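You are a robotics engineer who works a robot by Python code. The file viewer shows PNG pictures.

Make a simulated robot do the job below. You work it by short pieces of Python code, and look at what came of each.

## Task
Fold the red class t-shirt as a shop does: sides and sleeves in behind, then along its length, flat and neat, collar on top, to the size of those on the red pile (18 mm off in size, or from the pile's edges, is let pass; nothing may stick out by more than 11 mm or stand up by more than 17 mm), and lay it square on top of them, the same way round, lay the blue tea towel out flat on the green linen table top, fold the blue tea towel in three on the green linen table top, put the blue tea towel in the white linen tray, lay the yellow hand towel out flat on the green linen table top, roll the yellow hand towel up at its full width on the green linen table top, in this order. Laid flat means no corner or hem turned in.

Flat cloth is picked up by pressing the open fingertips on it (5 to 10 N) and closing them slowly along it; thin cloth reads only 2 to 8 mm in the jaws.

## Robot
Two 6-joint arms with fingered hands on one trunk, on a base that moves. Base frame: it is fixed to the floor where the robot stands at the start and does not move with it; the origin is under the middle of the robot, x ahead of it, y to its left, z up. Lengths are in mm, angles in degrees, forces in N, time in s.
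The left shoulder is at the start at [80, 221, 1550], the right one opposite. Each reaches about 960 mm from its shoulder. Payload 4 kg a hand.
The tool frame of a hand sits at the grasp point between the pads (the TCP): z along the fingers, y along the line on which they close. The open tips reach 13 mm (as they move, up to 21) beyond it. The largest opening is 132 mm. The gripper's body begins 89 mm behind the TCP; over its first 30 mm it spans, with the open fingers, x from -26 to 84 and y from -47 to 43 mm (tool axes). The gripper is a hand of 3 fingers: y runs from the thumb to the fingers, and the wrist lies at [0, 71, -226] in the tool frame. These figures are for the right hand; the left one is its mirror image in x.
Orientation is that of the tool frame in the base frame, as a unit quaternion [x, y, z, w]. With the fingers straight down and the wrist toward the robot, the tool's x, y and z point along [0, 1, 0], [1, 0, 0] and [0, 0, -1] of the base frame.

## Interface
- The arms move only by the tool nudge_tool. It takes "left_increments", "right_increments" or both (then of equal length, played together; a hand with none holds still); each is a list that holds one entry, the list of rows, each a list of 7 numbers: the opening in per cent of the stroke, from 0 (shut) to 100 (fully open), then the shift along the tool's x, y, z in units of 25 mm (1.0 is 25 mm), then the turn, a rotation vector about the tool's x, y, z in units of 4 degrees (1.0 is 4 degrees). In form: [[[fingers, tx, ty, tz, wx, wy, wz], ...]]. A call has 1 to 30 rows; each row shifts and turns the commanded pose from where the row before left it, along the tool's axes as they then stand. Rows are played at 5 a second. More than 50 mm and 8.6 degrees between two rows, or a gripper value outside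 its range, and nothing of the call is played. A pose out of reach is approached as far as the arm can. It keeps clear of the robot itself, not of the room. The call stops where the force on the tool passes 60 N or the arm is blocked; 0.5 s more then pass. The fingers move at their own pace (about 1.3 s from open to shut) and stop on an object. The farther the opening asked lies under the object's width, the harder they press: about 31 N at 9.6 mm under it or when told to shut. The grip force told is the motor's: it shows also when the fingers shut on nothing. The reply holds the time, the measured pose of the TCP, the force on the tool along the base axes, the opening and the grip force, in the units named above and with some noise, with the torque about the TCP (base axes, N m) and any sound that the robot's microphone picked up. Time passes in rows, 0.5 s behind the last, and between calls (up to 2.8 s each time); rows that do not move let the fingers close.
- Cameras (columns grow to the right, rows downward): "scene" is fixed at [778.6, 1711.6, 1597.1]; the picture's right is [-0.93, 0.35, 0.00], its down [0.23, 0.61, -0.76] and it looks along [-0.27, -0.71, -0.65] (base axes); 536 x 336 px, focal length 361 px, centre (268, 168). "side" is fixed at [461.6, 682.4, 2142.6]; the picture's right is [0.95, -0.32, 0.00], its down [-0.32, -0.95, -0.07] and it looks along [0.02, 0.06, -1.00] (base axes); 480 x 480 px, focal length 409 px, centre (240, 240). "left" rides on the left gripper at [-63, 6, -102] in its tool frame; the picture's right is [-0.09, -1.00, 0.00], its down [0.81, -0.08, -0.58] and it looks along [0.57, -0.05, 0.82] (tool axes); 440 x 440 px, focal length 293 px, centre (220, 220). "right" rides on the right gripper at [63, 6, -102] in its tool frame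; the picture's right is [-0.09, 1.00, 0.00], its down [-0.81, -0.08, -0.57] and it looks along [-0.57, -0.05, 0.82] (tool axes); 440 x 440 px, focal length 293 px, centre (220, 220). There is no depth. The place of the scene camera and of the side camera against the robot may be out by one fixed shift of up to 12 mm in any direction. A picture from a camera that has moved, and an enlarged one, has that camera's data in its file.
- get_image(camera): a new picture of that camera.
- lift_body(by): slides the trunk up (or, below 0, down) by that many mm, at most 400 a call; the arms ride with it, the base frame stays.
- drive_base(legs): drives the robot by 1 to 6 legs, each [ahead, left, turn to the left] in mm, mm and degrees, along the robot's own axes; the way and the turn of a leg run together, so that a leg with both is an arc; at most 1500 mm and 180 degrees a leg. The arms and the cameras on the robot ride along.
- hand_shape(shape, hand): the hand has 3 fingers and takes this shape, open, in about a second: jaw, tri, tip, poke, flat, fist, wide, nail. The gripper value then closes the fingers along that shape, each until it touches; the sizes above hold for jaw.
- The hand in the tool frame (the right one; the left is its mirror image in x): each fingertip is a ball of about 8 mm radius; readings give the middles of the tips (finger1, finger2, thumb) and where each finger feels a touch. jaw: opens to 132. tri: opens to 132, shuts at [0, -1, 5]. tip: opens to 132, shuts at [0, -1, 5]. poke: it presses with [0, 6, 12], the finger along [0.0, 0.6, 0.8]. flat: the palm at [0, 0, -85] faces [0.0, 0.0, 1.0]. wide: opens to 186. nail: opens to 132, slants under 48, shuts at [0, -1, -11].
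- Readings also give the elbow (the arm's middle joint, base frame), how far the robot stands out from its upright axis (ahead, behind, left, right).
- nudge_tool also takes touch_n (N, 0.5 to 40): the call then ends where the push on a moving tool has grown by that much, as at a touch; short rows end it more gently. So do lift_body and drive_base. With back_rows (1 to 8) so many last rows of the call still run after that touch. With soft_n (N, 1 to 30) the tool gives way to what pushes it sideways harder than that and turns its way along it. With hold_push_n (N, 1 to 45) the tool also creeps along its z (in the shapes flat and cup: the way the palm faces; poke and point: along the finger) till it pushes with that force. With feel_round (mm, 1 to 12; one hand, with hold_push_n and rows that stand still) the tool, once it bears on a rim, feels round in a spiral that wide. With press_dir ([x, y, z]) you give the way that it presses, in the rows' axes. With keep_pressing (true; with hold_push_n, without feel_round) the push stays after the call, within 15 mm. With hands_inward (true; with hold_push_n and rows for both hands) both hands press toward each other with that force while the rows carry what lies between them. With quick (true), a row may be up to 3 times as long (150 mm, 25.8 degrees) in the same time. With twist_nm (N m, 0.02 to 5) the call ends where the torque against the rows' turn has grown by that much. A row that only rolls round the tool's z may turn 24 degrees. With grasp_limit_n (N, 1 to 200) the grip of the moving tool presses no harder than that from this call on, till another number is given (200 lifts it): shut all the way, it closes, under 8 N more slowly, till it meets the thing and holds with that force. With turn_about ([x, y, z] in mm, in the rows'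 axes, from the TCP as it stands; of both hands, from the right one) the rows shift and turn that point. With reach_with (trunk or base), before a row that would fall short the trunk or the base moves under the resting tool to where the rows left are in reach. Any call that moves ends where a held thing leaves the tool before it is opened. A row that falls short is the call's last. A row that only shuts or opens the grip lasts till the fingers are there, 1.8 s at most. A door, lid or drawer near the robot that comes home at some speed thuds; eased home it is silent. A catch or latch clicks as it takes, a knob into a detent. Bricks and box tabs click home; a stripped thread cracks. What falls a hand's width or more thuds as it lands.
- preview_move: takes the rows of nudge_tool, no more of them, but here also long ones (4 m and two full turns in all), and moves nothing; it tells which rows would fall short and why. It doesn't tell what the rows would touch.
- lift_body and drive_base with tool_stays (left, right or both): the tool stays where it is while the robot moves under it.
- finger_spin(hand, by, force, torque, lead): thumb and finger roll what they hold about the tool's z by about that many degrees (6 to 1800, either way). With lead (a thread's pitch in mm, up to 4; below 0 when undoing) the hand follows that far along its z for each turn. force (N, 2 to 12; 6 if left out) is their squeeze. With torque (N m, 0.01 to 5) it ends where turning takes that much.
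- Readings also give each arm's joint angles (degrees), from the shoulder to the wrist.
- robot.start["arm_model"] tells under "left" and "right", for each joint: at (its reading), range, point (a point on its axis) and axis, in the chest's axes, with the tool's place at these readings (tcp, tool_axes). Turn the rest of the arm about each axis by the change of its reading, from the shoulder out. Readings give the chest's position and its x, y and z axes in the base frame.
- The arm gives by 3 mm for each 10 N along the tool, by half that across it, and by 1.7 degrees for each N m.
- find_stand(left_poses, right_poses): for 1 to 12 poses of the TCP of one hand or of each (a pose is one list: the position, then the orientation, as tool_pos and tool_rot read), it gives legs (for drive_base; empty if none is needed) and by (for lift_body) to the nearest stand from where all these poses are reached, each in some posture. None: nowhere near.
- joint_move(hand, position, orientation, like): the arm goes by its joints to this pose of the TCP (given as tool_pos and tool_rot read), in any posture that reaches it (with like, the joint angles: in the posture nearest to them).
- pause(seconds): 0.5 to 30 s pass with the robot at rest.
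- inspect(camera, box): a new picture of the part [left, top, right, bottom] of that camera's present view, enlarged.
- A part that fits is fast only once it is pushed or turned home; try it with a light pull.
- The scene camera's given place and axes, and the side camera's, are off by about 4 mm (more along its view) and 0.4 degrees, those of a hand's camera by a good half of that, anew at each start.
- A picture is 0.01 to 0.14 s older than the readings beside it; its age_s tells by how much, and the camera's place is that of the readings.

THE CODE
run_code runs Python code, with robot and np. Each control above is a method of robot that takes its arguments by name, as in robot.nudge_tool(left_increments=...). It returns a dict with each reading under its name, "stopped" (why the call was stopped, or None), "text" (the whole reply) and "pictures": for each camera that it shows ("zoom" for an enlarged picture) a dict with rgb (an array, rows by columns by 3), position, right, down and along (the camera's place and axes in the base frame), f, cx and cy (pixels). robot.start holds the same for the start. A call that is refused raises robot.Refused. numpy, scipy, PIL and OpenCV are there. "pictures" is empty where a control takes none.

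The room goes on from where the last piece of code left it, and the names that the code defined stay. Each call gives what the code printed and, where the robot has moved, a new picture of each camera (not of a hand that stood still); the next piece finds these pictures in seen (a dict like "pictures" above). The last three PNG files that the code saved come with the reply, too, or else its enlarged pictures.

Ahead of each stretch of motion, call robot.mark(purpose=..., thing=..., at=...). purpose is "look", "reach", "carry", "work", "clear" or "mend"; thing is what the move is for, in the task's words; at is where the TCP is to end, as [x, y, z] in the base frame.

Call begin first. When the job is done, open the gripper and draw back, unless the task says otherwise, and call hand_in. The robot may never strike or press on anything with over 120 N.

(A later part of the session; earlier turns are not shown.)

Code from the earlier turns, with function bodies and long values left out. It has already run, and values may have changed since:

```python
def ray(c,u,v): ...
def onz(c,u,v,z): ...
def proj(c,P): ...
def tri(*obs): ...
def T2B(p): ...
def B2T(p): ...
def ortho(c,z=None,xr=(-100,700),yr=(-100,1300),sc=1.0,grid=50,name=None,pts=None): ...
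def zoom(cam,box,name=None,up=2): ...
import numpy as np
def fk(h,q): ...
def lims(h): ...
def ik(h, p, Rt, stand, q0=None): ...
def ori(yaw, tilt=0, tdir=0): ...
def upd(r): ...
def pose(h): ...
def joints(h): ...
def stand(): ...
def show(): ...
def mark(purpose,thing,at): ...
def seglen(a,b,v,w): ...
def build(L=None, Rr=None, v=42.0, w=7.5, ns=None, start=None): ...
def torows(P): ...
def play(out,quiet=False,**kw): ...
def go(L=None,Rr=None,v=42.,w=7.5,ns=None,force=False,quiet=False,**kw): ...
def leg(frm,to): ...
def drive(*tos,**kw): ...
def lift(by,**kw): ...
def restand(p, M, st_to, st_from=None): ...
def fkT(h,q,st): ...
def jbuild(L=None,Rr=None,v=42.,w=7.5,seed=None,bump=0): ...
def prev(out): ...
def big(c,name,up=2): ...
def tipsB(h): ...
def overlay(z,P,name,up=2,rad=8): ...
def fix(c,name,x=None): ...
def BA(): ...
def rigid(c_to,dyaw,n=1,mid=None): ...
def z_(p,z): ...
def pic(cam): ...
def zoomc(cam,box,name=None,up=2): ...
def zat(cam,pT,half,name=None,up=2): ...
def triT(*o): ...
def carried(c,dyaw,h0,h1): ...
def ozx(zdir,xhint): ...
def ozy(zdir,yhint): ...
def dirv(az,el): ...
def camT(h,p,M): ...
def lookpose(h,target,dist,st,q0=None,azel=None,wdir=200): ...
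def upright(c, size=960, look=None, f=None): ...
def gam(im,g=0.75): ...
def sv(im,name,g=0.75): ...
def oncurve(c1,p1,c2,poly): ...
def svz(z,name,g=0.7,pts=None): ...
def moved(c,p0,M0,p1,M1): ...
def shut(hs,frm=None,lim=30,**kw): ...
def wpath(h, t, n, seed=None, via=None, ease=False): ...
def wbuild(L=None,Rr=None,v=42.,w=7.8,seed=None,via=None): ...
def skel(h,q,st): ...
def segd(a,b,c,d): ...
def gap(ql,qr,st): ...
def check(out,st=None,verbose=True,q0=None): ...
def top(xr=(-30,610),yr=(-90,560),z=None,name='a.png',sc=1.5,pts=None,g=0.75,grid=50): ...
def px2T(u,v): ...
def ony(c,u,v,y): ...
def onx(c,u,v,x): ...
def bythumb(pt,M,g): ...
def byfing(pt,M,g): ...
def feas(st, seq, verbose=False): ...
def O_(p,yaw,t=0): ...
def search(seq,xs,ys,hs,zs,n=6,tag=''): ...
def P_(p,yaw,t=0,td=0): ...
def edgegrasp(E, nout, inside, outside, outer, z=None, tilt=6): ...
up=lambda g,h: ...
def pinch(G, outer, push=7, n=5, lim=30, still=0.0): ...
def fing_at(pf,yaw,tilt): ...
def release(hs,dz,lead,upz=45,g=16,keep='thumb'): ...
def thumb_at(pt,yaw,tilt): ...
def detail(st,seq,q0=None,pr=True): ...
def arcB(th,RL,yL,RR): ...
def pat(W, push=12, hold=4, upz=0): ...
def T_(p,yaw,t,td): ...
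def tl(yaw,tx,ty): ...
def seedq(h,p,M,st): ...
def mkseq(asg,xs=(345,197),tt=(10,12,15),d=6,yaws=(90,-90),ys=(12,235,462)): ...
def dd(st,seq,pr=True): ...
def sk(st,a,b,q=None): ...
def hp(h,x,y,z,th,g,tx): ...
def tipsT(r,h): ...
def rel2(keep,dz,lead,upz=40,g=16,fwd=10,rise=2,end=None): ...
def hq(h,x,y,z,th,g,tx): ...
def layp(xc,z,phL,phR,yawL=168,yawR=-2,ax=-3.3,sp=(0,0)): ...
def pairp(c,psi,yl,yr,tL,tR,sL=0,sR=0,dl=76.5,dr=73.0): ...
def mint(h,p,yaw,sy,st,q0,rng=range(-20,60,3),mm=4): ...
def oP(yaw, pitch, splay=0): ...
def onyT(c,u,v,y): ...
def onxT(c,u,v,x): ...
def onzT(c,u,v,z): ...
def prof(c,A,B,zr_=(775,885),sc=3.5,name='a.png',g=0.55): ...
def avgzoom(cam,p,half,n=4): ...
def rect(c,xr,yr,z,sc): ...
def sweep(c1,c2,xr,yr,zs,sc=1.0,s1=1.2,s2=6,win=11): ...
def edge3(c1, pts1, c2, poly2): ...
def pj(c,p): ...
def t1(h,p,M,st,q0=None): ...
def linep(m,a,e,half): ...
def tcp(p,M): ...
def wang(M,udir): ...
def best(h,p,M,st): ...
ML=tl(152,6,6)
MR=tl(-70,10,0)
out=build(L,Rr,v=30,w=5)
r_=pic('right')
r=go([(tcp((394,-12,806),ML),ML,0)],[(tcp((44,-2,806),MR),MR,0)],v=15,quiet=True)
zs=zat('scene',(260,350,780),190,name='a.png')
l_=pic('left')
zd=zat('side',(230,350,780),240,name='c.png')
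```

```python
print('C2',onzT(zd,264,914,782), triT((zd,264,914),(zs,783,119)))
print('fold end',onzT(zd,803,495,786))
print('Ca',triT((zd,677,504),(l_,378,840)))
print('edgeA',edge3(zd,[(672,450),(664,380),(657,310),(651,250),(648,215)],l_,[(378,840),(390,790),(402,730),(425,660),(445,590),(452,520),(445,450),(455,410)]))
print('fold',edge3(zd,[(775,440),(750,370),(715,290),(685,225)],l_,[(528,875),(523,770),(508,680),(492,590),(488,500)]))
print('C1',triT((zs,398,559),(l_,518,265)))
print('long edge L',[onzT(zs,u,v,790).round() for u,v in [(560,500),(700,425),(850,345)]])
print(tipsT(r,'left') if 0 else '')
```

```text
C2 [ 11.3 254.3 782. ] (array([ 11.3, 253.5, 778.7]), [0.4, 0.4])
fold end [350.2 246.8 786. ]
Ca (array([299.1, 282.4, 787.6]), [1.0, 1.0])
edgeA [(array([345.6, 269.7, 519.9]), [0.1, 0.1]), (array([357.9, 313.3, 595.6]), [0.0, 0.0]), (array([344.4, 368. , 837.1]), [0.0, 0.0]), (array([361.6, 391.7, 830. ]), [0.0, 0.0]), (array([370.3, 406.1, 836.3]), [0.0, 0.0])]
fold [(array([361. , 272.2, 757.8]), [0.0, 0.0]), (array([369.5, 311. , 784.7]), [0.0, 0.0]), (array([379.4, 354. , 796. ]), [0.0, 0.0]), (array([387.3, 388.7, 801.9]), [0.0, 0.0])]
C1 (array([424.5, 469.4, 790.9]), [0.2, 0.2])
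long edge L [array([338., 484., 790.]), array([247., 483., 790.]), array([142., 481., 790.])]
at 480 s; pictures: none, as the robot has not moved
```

```python
def fball(h):
    p,M=pose(h)[:2]; return p+M@np.array([0,8,5.])
fr=fball('right'); fl=fball('left'); print(fr,fl)
MR2=tl(-72,4,0)
a=np.array([fr[0],fr[1]+8,794.])
Rr=[byfing(a,MR2,0),byfing(a+[0,0,1.5],MR2,24),byfing(a+[0,8,48],MR2,24),((70,380,880),tl(-62,10,0),25),((130,170,880),tl(-45,12,0),25)]
print(Rr[0])
out1=build(None,Rr,ns=[2,3,2,3,5]); check(out1)
Lp=[byfing((fl[0]+3,fl[1]+3,796),oP(150,8),0),byfing((fl[0]+3,fl[1]+3,797),oP(148,14),42),
    byfing((394,400,796),oP(140,16),42),byfing((397,330,795),oP(132,16),42),byfing((401,270,795),oP(126,16),42),byfing((410,228,797),oP(124,16),42),byfing((415,215,850),oP(118,12),42)]
st=tuple(stand())
for w_ in Lp: print(sk(st,w_[:2],Rr[-1][:2])[:2])
```

```text
[ 50.23227424 456.44435672 806.33322868] [390.49470918 456.0671268  805.85665052]
(array([ 47.41737791, 472.05280886, 798.81537276]), array([[ 0.94873979,  0.30826424,  0.06975647],
       [ 0.30901699, -0.95105652,  0.        ],
       [ 0.06634235,  0.02155594, -0.99756405]]), 0)
right rows 16 err (19.7, 16) margin (0, 15, [3.0, -10.0, 111.0, 30.0, -115.0, 52.0]) jump 8 qend [   8.   -9.  110.   27. -115.   44.]
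gap (4, 1, 1, 7)
([('l', 0, 26, [-12, 27, 49, 26, -32, 146]), ('r', 20, 0, [8, -9, 110, 27, -115, 44])], (242, 1, 4))
([('l', 0, 39, [-12, 28, 46, 38, -27, 133]), ('r', 20, 0, [8, -9, 110, 27, -115, 44])], (244, 1, 4))
([('l', 0, 36, [-16, 32, 38, 50, -25, 119]), ('r', 20, 0, [8, -9, 110, 27, -115, 44])], (209, 1, 4))
([('l', 6, 10, [-22, 46, 12, 78, -21, 87]), ('r', 20, 0, [8, -9, 110, 27, -115, 44])], (169, 1, 4))
([('l', 29, 10, [-26, 47, 12, 81, -20, 84]), ('r', 20, 0, [8, -9, 110, 27, -115, 44])], (130, 1, 4))
([('l', 50, 10, [-30, 48, 12, 83, -18, 82]), ('r', 20, 0, [8, -9, 110, 27, -115, 44])], (107, 1, 4))
([('l', 40, 10, [-30, 53, 12, 63, -25, 99]), ('r', 20, 0, [8, -9, 110, 27, -115, 44])], (133, 1, 4))
at 480 s; pictures: none, as the robot has not moved
```

```python
MR2=tl(-72,4,3); MR3=tl(-72,6,12)
a=np.array([fr[0],fr[1]+8,794.])
Rr=[byfing(a,MR2,0),byfing(a+[0,0,1.5],MR3,24),byfing(a+[0,4,38],MR3,24),((50,370,850),tl(-64,12,8),25),((50,190,860),tl(-52,16,0),25)]
out1=build(None,Rr,ns=[2,3,2,3,5]); check(out1)
st2=(-170,400,0,1453)
pr=np.array(Rr[-1][0])+[115,0,0]
q=None
for w_ in Lp: print(sk(st2,w_[:2],(pr,Rr[-1][1]))[:2])
print(sk(st2,pose('left')[:2],(pr,Rr[-1][1]))[:2])
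```

```text
right rows 15 err (0, 0) margin (5, 15, [9.0, -22.0, 118.0, 30.0, -110.0, 44.0]) jump 8 qend [   9.  -22.  118.   30. -110.   44.]
gap (49, 1, 1, 1)
([('l', 0, 15, [-16, 6, 78, 17, -39, 157]), ('r', 0, 5, [10, -22, 118, 30, -110, 44])], (228, 1, 4))
([('l', 0, 23, [-15, 7, 77, 25, -34, 149]), ('r', 0, 5, [10, -22, 118, 30, -110, 44])], (229, 1, 4))
([('l', 0, 30, [-21, 10, 72, 31, -32, 142]), ('r', 0, 5, [10, -22, 118, 30, -110, 44])], (192, 1, 4))
([('l', 0, 36, [-27, 16, 63, 36, -31, 136]), ('r', 0, 5, [10, -22, 118, 30, -110, 44])], (147, 1, 4))
([('l', 0, 42, [-32, 24, 52, 41, -28, 130]), ('r', 0, 5, [10, -22, 118, 30, -110, 44])], (114, 1, 4))
([('l', 0, 38, [-35, 32, 40, 47, -24, 124]), ('r', 0, 5, [10, -22, 118, 30, -110, 44])], (97, 1, 4))
([('l', 0, 39, [-35, 33, 47, 36, -37, 133]), ('r', 0, 5, [10, -22, 118, 30, -110, 44])], (118, 1, 4))
([('l', 0, 1, [-21, 8, 79, -2, -43, 171]), ('r', 0, 5, [10, -22, 118, 30, -110, 44])], (193, 1, 4))
at 480 s; pictures: none, as the robot has not moved
```

```python
mark('clear','blue tea towel',(50,190,860))
Lw=[Lp[0]]*5
r=go(Lw,Rr,ns=[2,3,2,3,5])
mark('work','blue tea towel',Lp[0][0])
drive((-172,398,0),tool_stays='left')
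zs=zat('scene',(260,350,780),190,name='a.png')
l_=pic('left'); svz(l_,'b.png')
```

```text
t 483.5 stand [-2.8450e+02  4.0010e+02 -5.0000e-01  1.4523e+03] stopped None
  left [398.5 457.1 802.1] y [-0.86  0.49 -0.14] z [ 0.12 -0.07 -0.99] w 0.1 g 13.9 F [-0.3  1.   0. ] q [-12.  26.  50.  24. -32. 148.]
  right [ 49.2 192.7 860.3] y [ 0.59 -0.79  0.17] z [ 0.28  0.   -0.96] w 32.5 g 0.1 F [-0.4  0.4 -0.4] q [  11.  -22.  118.   30. -110.   43.]
t 486.5 stand [-1.7600e+02  3.9950e+02 -1.0000e-01  1.4521e+03] stopped None
  left [396.9 455.9 802.1] y [-0.86  0.49 -0.14] z [ 0.12 -0.07 -0.99] w 0.1 g 14.3 F [ 0.1 -0.1  0.6] q [-16.   6.  79.  16. -39. 158.]
  right [162.4 194.6 859.2] y [ 0.6  -0.78  0.17] z [ 0.28  0.   -0.96] w 32.5 g 0.0 F [ 0.6 -0.4 -1.2] q [  10.  -22.  118.   30. -110.   44.]
at 486 s; pictures: scene, right, left, side, a.png, b.png
```

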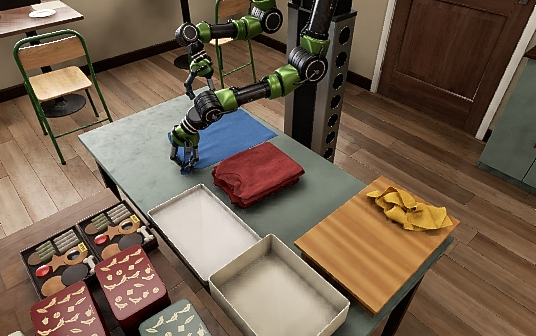

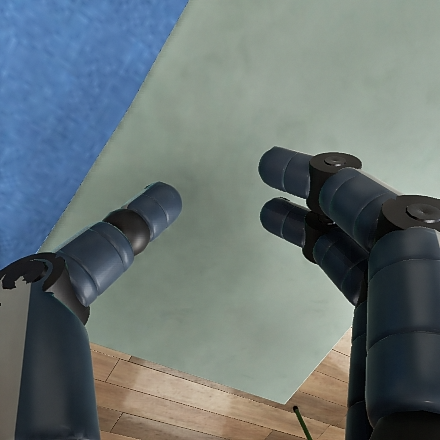

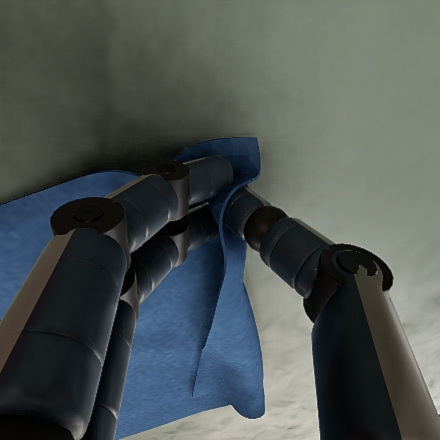

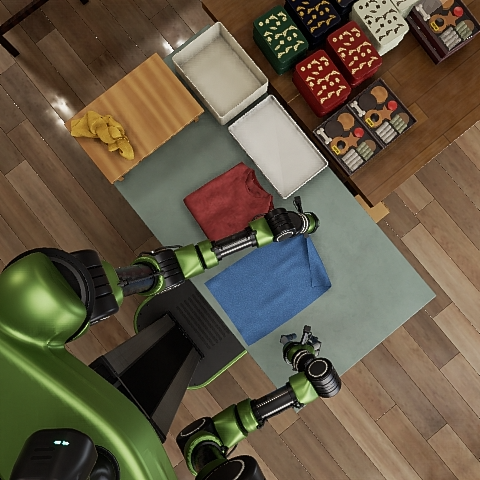

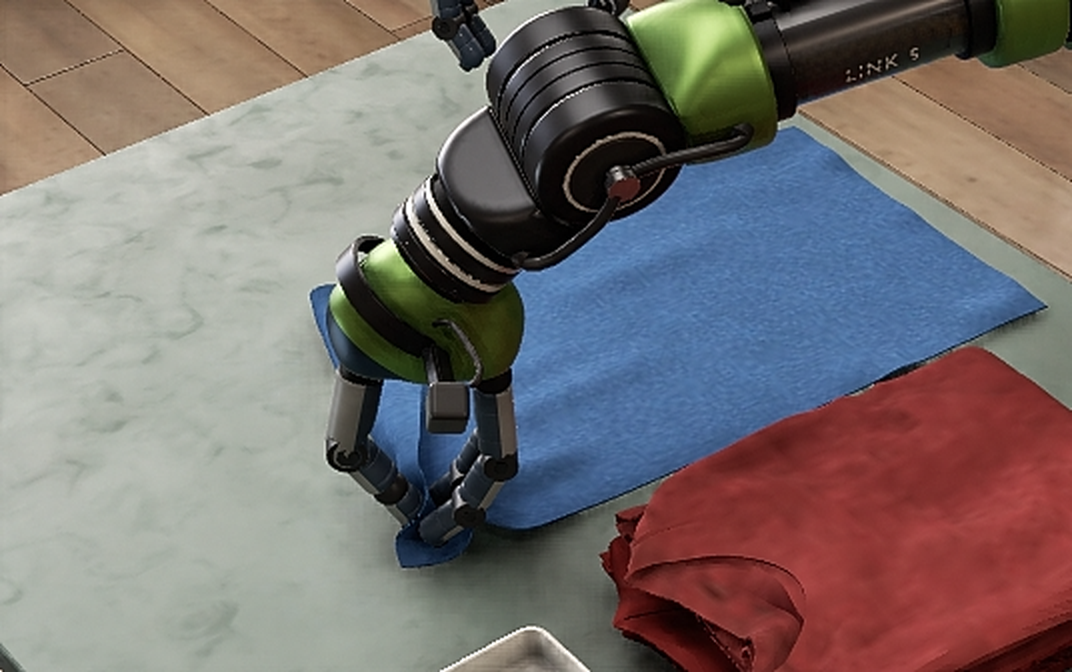

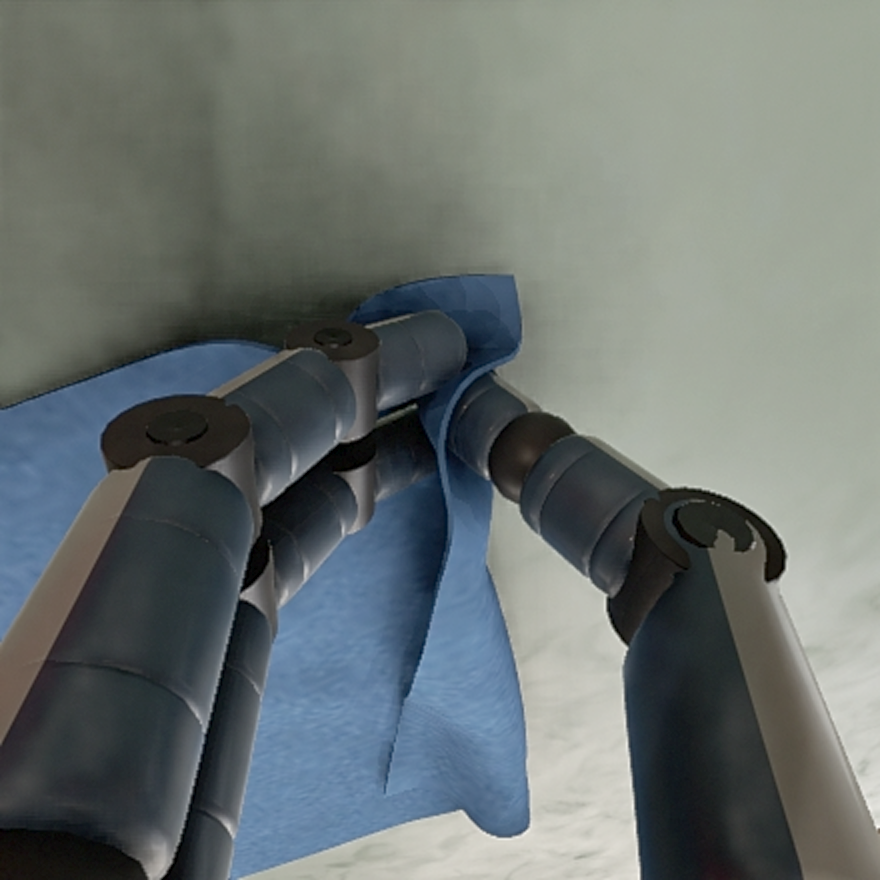

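```python
z1=zat('scene',(385,460,790),45,name='a.png')
z2=zoomc('left',(60,110,280,330),name='b.png')
zd=zat('side',(230,370,780),240,name='c.png')
print(onzT(zs,1047,307,782),onzT(zs,795,127,782),[onzT(zs,u,v,782).round() for u,v in [(540,527),(650,485),(800,415)]])
```

```text
[ 28.2 519.7 782. ] [ 15.1 270.3 782. ] [array([353., 487., 782.]), array([291., 497., 782.]), array([196., 503., 782.])]
at 486 s; pictures: a.png, b.png, c.png
```

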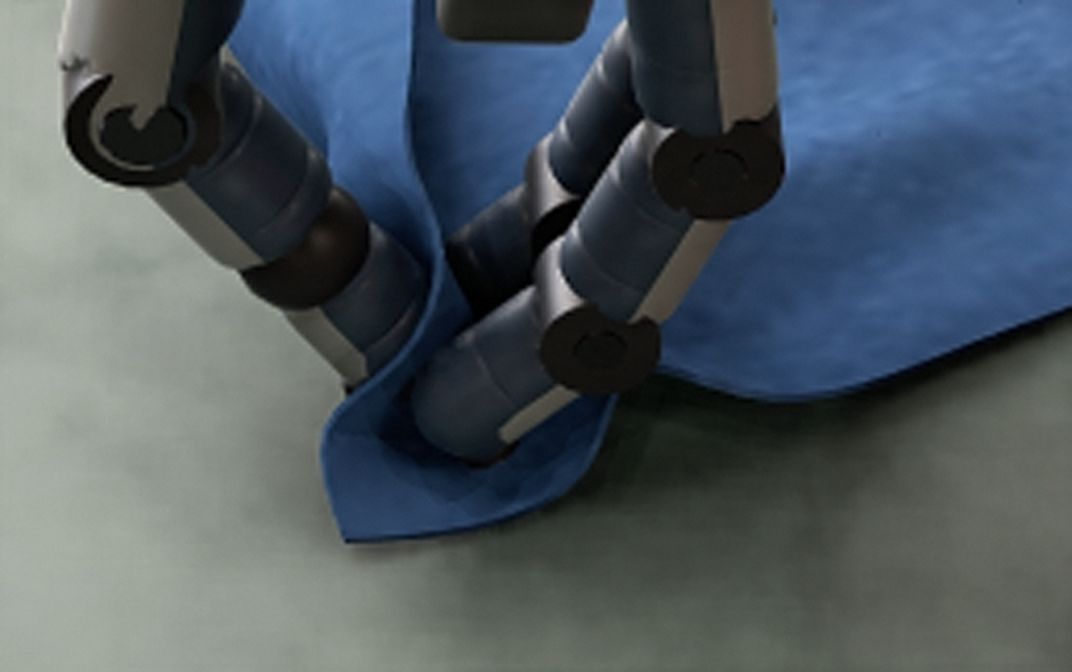

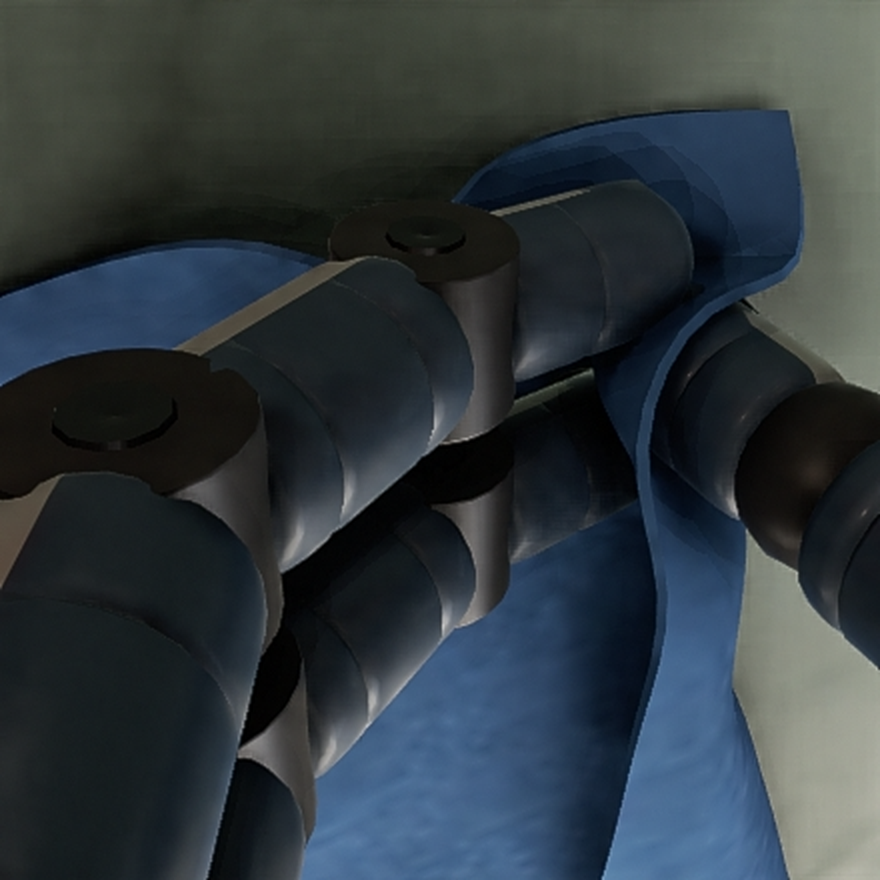

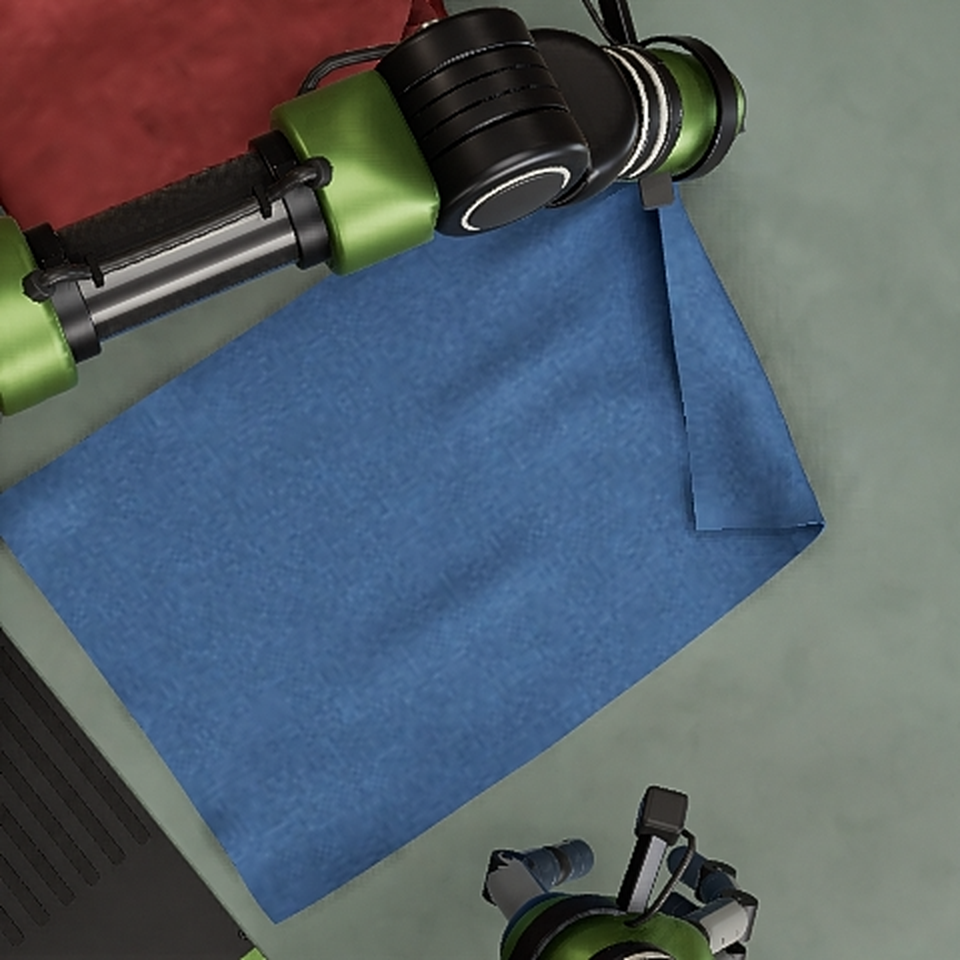

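```python
Lp=[byfing((402,478,800),oP(148,8),0),byfing((402,478,798),oP(146,14),42),
    byfing((400,410,796),oP(140,16),42),byfing((400,340,795),oP(132,16),42),byfing((402,280,795),oP(126,16),42),byfing((412,235,797),oP(124,16),42),byfing((417,222,845),oP(118,12),42)]
out=build(Lp,None,ns=[3,4,4,4,4,3,2]); check(out)
mark('work','blue tea towel',Lp[-1][0])
r=play(out)
zs=zat('scene',(260,370,780),190,name='a.png')
zd=zat('side',(230,370,780),260,name='b.png')
```

```text
left rows 24 err (0, 0) margin (15, 0, [-15.0, 6.0, 78.0, 17.0, -39.0, 157.0]) jump 7 qend [-34.  34.  45.  38. -37. 130.]
gap (106, 1, 4, 22)
t 492.8 stand [-1.7610e+02  3.9950e+02 -1.0000e-01  1.4519e+03] stopped None
  left [436.1 190.3 858.5] y [-0.46  0.87 -0.21] z [ 0.1  -0.18 -0.98] w 55.4 g 0.1 F [-0.2  0.5  0.6] q [-35.  35.  44.  37. -36. 131.]
  right [162.6 192.6 859.8] y [ 0.6  -0.78  0.17] z [ 0.28  0.   -0.96] w 32.5 g 0.0 F [ 0.  -0.2 -0.8] q [  10.  -22.  118.   30. -110.   44.]
at 493 s; pictures: scene, left, side, a.png, b.png
```

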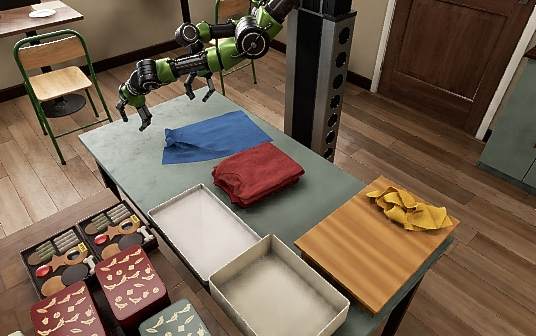

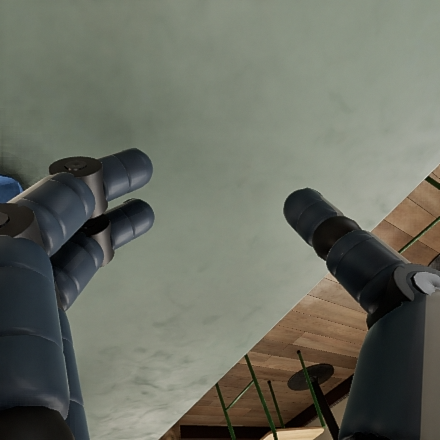

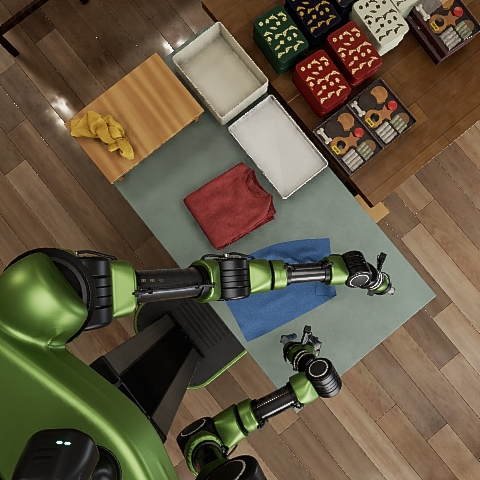

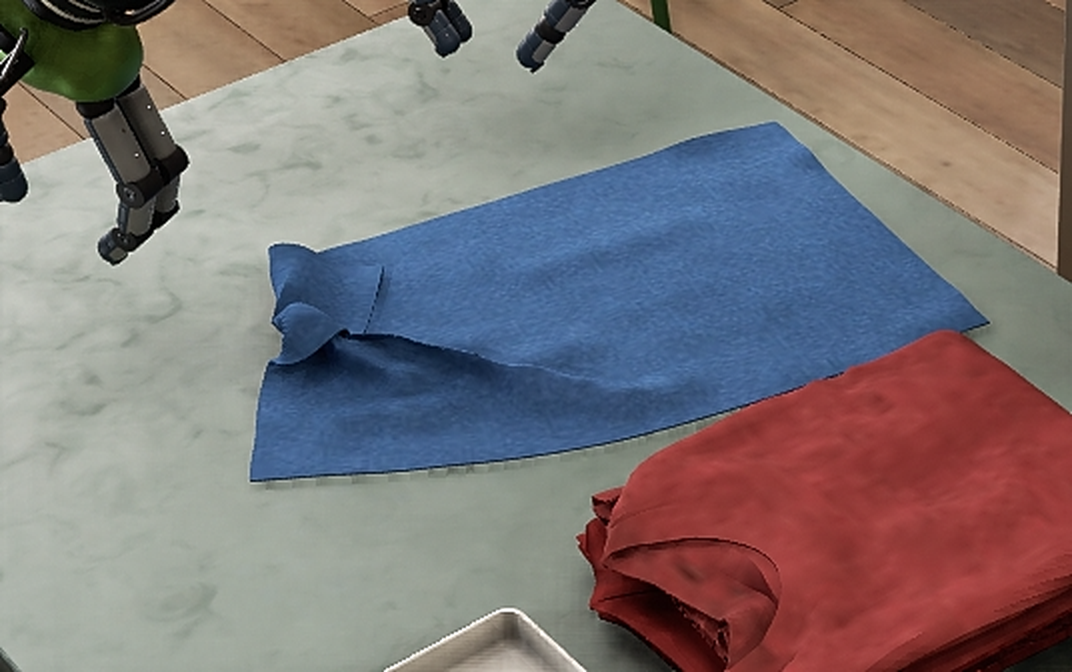

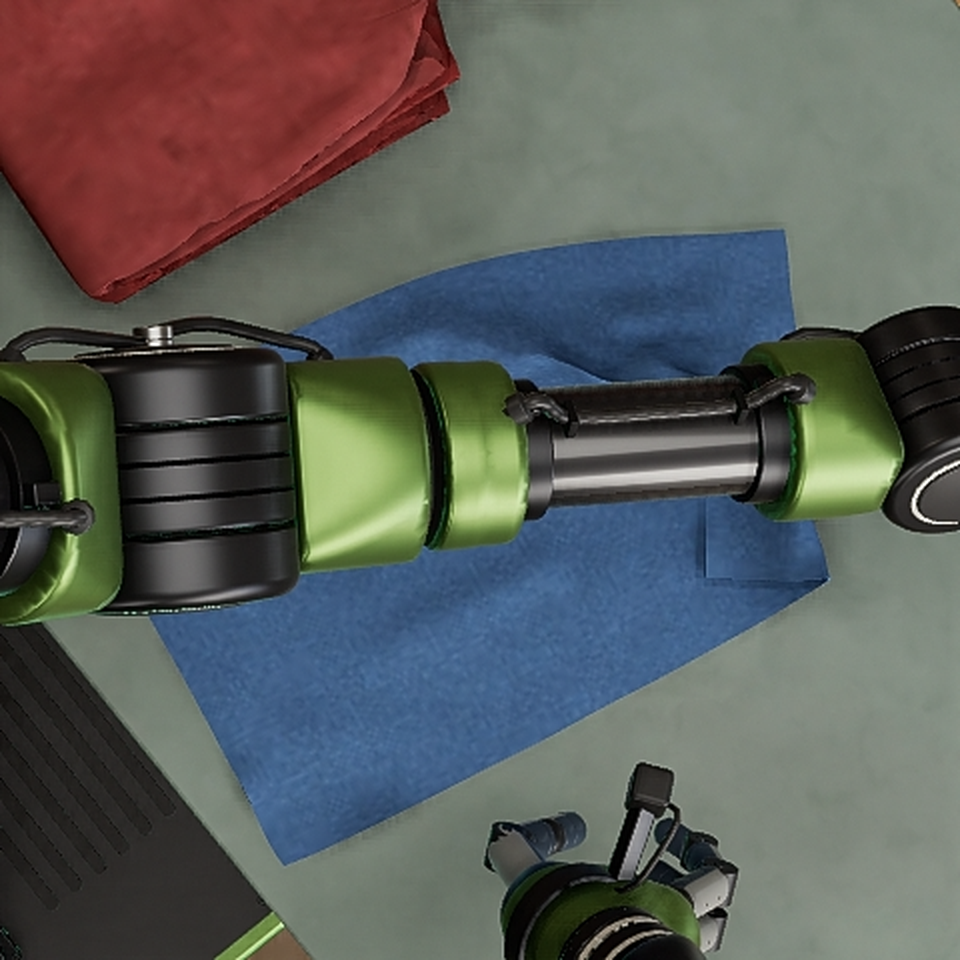

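```python
z1=zat('scene',(345,290,790),55,name='a.png')
z2=zat('side',(330,255,790),60,name='b.png')
print('C1',triT((zs,250,482),(zd,783,230)),'C2',triT((zs,777,122),(zd,286,865)),'Cb',onzT(zs,989,323,782))
print('Ca',triT((zs,383,266),(zd,706,578)),'foldend',triT((zs,270,246),(zd,829,579)))
```

```text
C1 (array([443.9, 374.2, 780.7]), [0.4, 0.4]) C2 (array([ 16.9, 278.4, 778.9]), [0.7, 0.7]) Cb [ 62.7 530.6 782. ]
Ca (array([290.6, 255.5, 784.1]), [0.2, 0.2]) foldend (array([339.6, 217.1, 801. ]), [0.1, 0.1])
at 493 s; pictures: a.png, b.png
```

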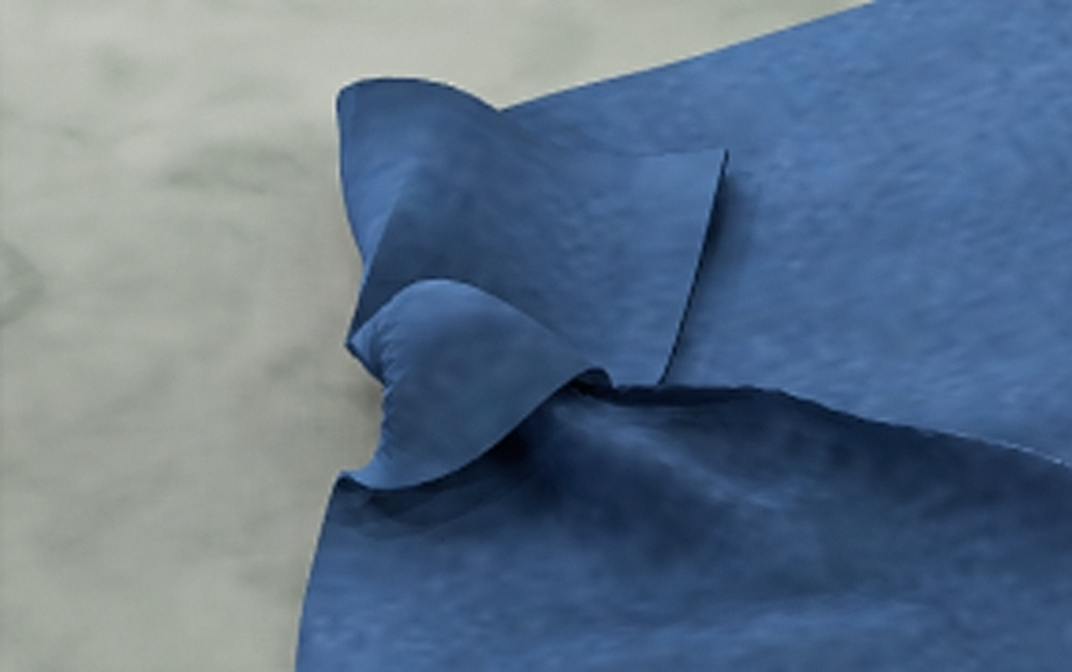

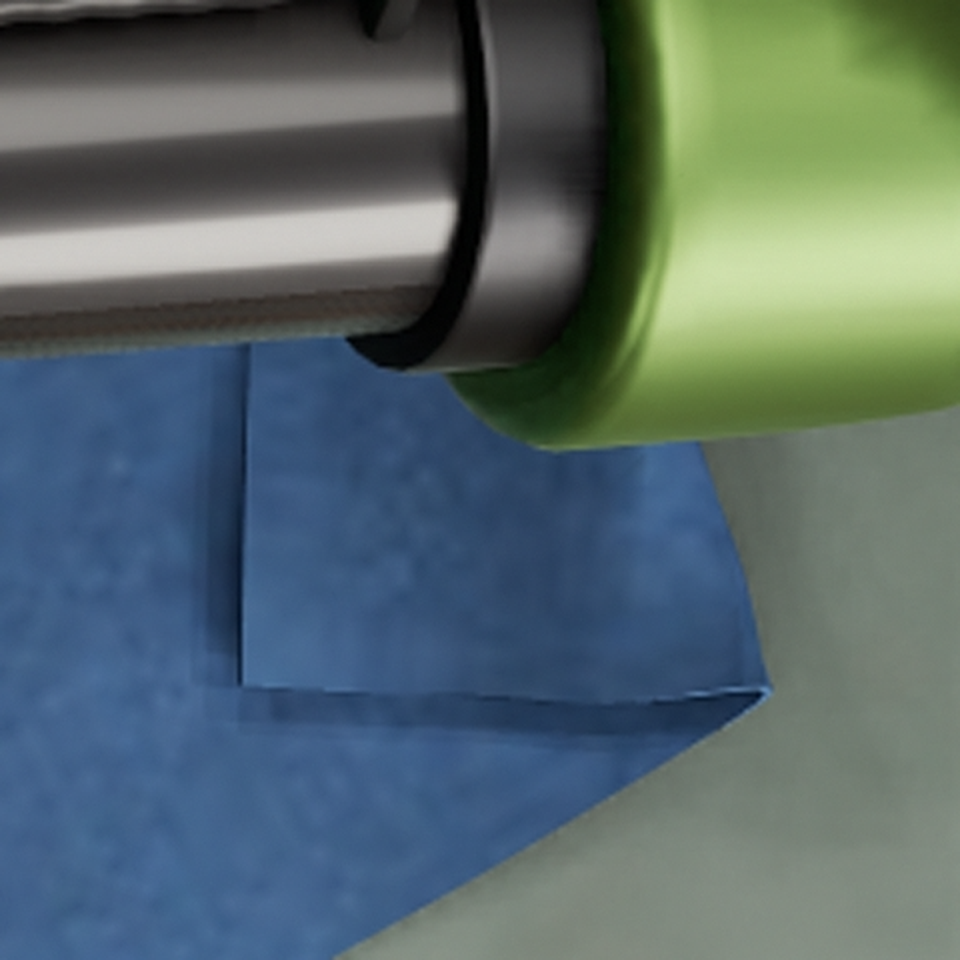

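```python
C1=onzT(zd,783,230,781.5); e1=onzT(zd,700,234,781.5); e2=onzT(zd,792,320,781.5)
u=(e1-C1)/np.linalg.norm(e1-C1); print(C1,np.degrees(np.arctan2(u[1],u[0])),np.degrees(np.arctan2(*(e2-C1)[1::-1])))
E=C1+23*u
GL=edgegrasp(E,52,24,13,'fing',tilt=3); print(GL[0],GL[2])
for cz in (1452,1430,1410,1390):
    st=(-176,399.5,0,cz)
    print(cz,sk(st,GL[:2],((290,270,800),oP(-38,-18)))[:2], sk(st,((440,440,900),oP(70,0,-10)),((290,270,800),oP(-38,-18)))[:2])
```

```text
[443.4 374.5 781.5] 143.96334494002002 -123.91576723452032
[421.56011921 383.88248883 794.49383291] 15.909090909090908
1452 ([('l', 10, 10, [-17, 47, 12, 40, -79, 54]), ('r', 0, 12, [-14, 2, 87, 18, -103, 54])], (46, 2, 4)) ([('l', 0, 22, [-11, 24, 72, 41, -93, 80]), ('r', 0, 12, [-14, 2, 87, 18, -103, 54])], (103, 3, 4))
1430 ([('l', 1, 10, [-17, 49, 12, 40, -82, 55]), ('r', 0, 9, [-14, 2, 91, 18, -106, 55])], (53, 2, 4)) ([('l', 0, 19, [-11, 24, 75, 41, -96, 83]), ('r', 0, 9, [-14, 2, 91, 18, -106, 55])], (103, 3, 4))
1410 ([('l', 0, 24, [-17, 41, 31, 40, -91, 63]), ('r', 0, 6, [-14, 2, 94, 18, -109, 56])], (53, 2, 4)) ([('l', 0, 17, [-11, 24, 78, 42, -98, 85]), ('r', 0, 6, [-14, 2, 94, 18, -109, 56])], (103, 3, 4))
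1390 ([('l', 0, 19, [-17, 38, 40, 40, -96, 66]), ('r', 0, 3, [-14, 2, 98, 19, -112, 57])], (53, 2, 4)) ([('l', 0, 15, [-11, 25, 81, 42, -100, 87]), ('r', 0, 3, [-14, 2, 98, 19, -112, 57])], (103, 3, 4))
at 493 s; pictures: none, as the robot has not moved
```

```python
mark('mend','blue tea towel',GL[0])
L=[((435,290,885),oP(85,8),25),(GL[0]+[0,0,58],GL[1],GL[2])]
Rr=[((190,205,885),tl(-48,17,0),22),((215,225,900),oP(-42,-18),20)]
r=go(L,Rr,quiet=True)
lift(-37)
r=pinch({'left':GL},'fing',push=6,lim=14)
l_=pic('left'); svz(l_,'a.png')
r_=pic('right'); svz(r_,'b.png')
```

```text
left rows 10 err (0, 0) margin (20, 10, [-16.0, 39.0, 39.0, 40.0, -95.0, 66.0]) jump 8 qend [-16.  39.  39.  40. -95.  66.]
right rows 10 err (11.5, 10) margin (0, 7, [-1.0, -15.0, 119.0, 26.0, -115.0, 53.0]) jump 3 qend [ -10.  -12.  117.   19. -115.   59.]
gap (135, 1, 4, 1)
Traceback (most recent call last):
  File "code215", line 4, in <module>
    r=go(L,Rr,quiet=True)
Exception: out of reach by my model
at 493 s; pictures: none, as the robot has not moved
```

```python
Rr=[((190,205,880),tl(-50,22,0),22),((215,228,890),oP(-44,-25),20)]
r=go(L,Rr,quiet=True)
lift(-37)
r=pinch({'left':GL},'fing',push=6,lim=14)
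l_=pic('left'); svz(l_,'a.png')
r_=pic('right'); svz(r_,'b.png')
```

```text
t 497.0 stand [-1.7610e+02  3.9950e+02 -1.0000e-01  1.4172e+03] stopped None
  left [418.9 384.9 813.6] y [ 0.61  0.79 -0.06] z [-0.03 -0.05 -1.  ] w 21.0 g 0.1 F [-0.2  0.2  0. ] q [-17.  37.  41.  40. -95.  67.]
  right [216.3 230.1 853.7] y [ 0.65 -0.63  0.42] z [ 0.3  -0.29 -0.91] w 26.3 g 0.0 F [ 1.1 -0.2 -0.4] q [ -14.  -13.  117.   14. -112.   62.]
t 500.8 stand [-1.7610e+02  3.9950e+02 -1.0000e-01  1.4172e+03] stopped None
  left [415.4 375.1 795.8] y [ 0.62  0.79 -0.06] z [-0.03 -0.05 -1.  ] w 0.2 g 13.7 F [1.6 0.1 4.4] q [-18.  40.  33.  40. -90.  64.]
  right [217.1 229.2 853.8] y [ 0.65 -0.63  0.42] z [ 0.3  -0.29 -0.91] w 26.3 g 0.1 F [-0.4 -0.8 -0.6] q [ -14.  -13.  117.   14. -112.   62.]
left [[-11.9, 1.6, 5.5], [11.4, 1.8, 4.9], [0.4, -3.0, 2.8]] None
at 501 s; pictures: scene, right, left, side, a.png, b.png
```

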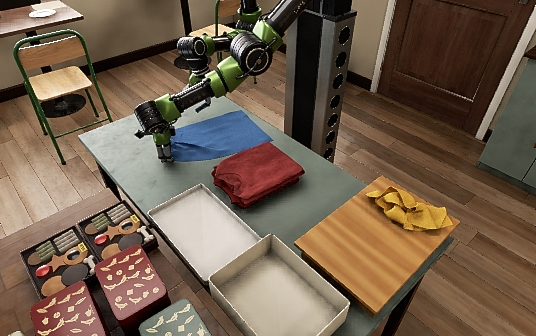

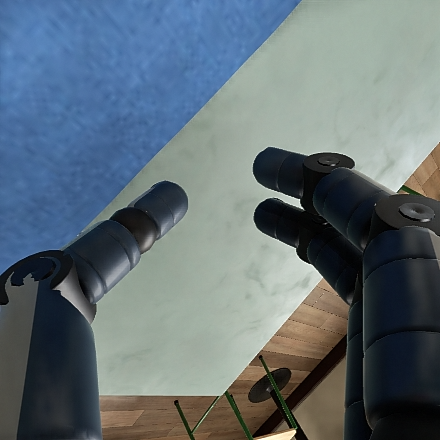

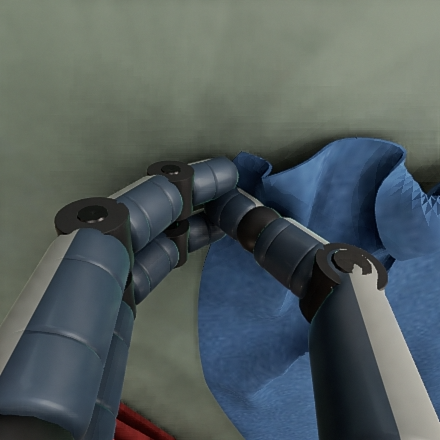

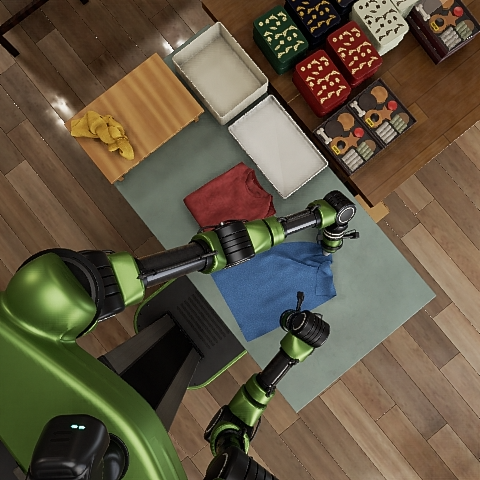

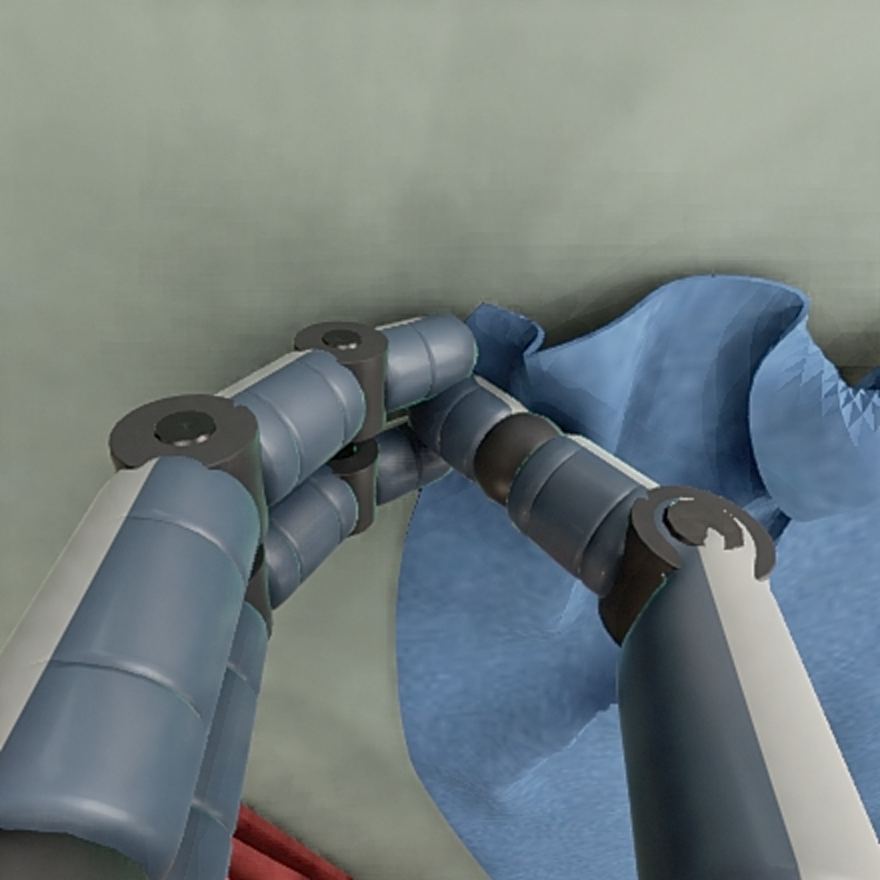

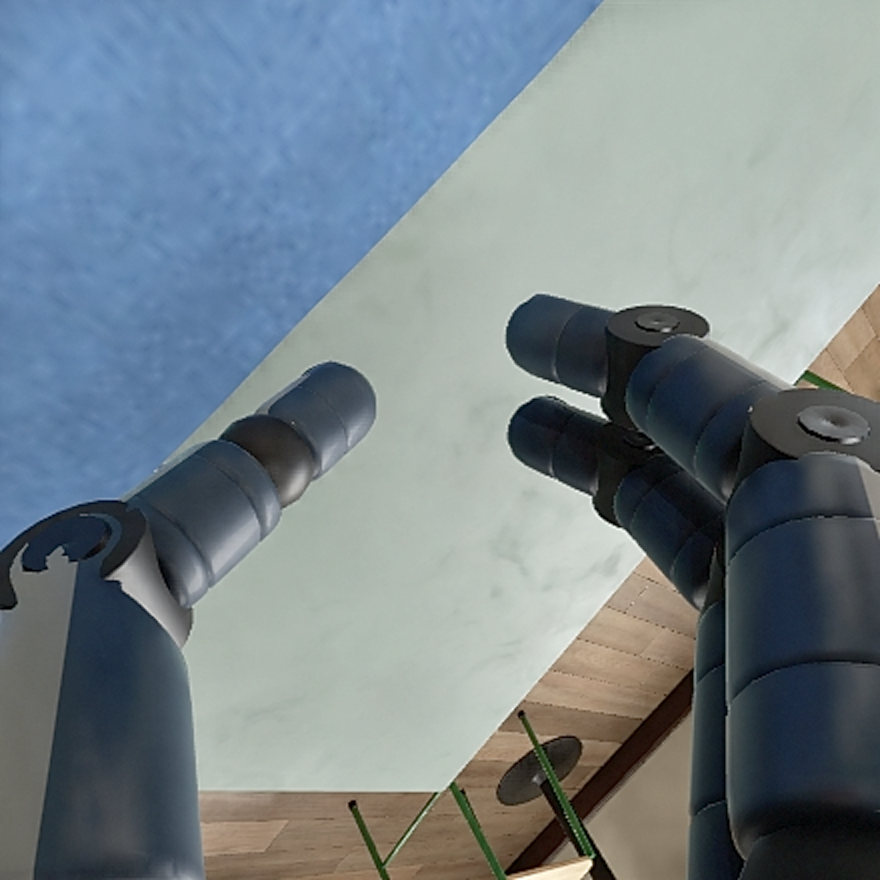

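```python
z2=zoomc('left',(170,130,300,260),name='a.png')
z1=zat('scene',(410,365,790),35,name='b.png')
print(r['text'][:1500])
```

```text
time_s: 500.8
left_tool_pos: [746.0, 676.0, 795.8]
left_tool_rot: [0.154, 0.988, -0.028, -0.003]
left_ft_force: [1.5, 0.7, 4.4]
left_mean force: [0.11, 0.75, 6.12]
left_wrist_torque: [0.05, -0.04, 0.02]
left_gripper_width: 0.2
left_grip_force: 13.7
left_shape: jaw
left_fingertips: [[-11.9, 1.6, 5.5], [11.4, 1.8, 4.9], [0.4, -3.0, 2.8]]
left_joint angles: [-17.9, 39.8, 0.0, 33.3, 40.0, -90.5, 63.8]
left_elbow: [453.9, 741.5, 1151.9]
right_tool_pos: [611.0, 470.1, 853.8]
right_tool_rot: [0.817, 0.535, 0.118, 0.178]
right_ft_force: [-0.1, -0.9, -0.6]
right_mean force: [0.03, -0.07, 0.14]
right_wrist_torque: [0.0, 0.04, 0.0]
right_gripper_width: 26.3
right_grip_force: 0.1
right_shape: jaw
right_fingertips: [[12.6, 22.9, 5.2], [-12.0, 21.4, 4.4], [-0.3, -22.4, 4.7]]
right_joint angles: [-13.9, -13.1, 0.0, 117.2, 13.9, -111.6, 61.9]
right_elbow: [299.6, 291.4, 1041.4]
left joints allow a turn about the tool's z of: [10.0, -90.0]
trunk travel left (down, up): [-668.0, 172.0]
robot x, y, heading: [183.1, 492.7, 20.3]
stands out: [693.0, 290.0, 311.0, 308.0]
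chest position: [188.5, 496.9, 1417.2]
chest axes: [[0.9377, 0.3474, -0.002], [-0.3474, 0.9377, 0.0003], [0.002, 0.0004, 1.0]]
stops so far: 1
at 504 s; pictures: a.png, b.png
```

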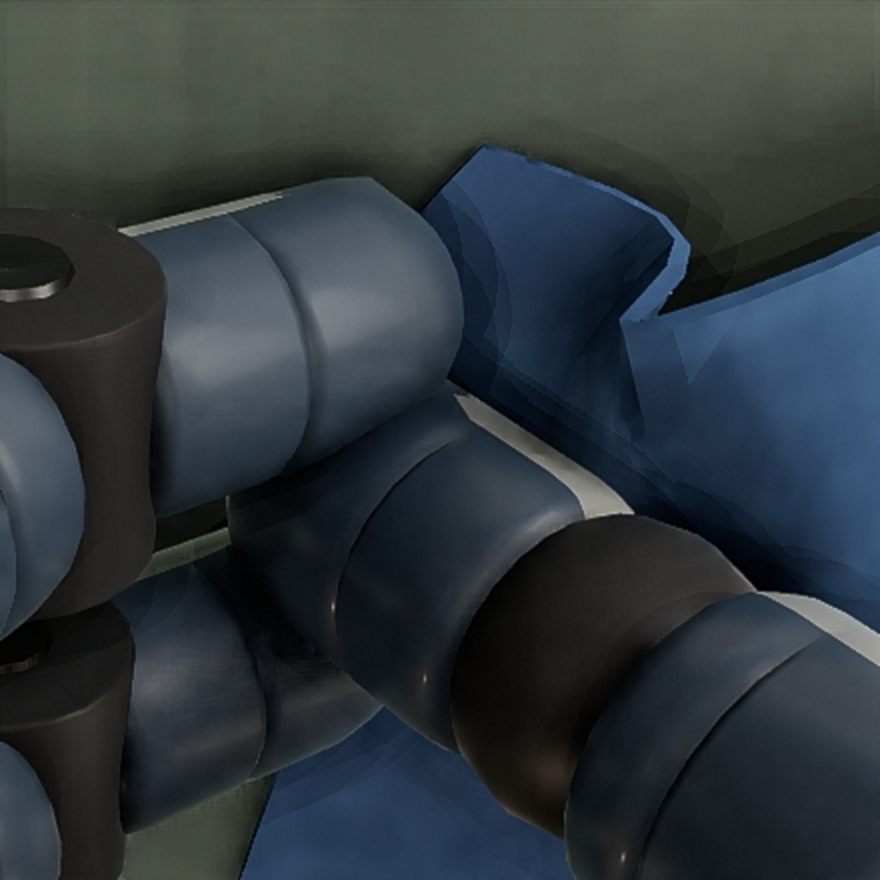

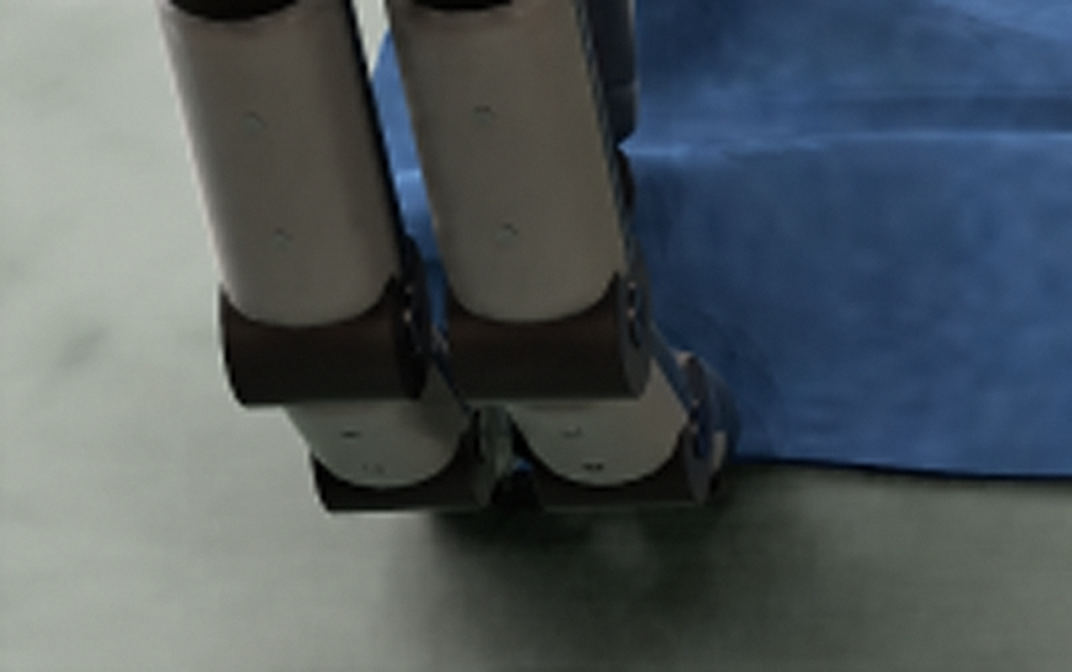

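```python
p,M=pose('left')
mark('mend','blue tea towel',p+[0,0,22])
r=go([(p+[0,0,16],M,4),(p+[-4,-4,22],oP(52,0),26)],None,ns=[2,2])
l_=pic('left'); svz(l_,'a.png')
z1=zat('scene',(400,350,790),55,name='b.png')
```

```text
t 505.6 stand [-1.7610e+02  3.9940e+02 -1.0000e-01  1.4172e+03] stopped None
  left [409.2 372.4 816. ] y [0.62 0.79 0.  ] z [-0.    0.01 -1.  ] w 34.6 g 0.0 F [0.2 0.7 0.4] q [-20.  35.  46.  38. -95.  71.]
  right [216.9 229.  853.9] y [ 0.65 -0.63  0.42] z [ 0.3  -0.29 -0.91] w 26.3 g 0.0 F [ 0.1 -0.3 -0.4] q [ -14.  -13.  117.   14. -112.   62.]
at 506 s; pictures: scene, left, side, a.png, b.png
```

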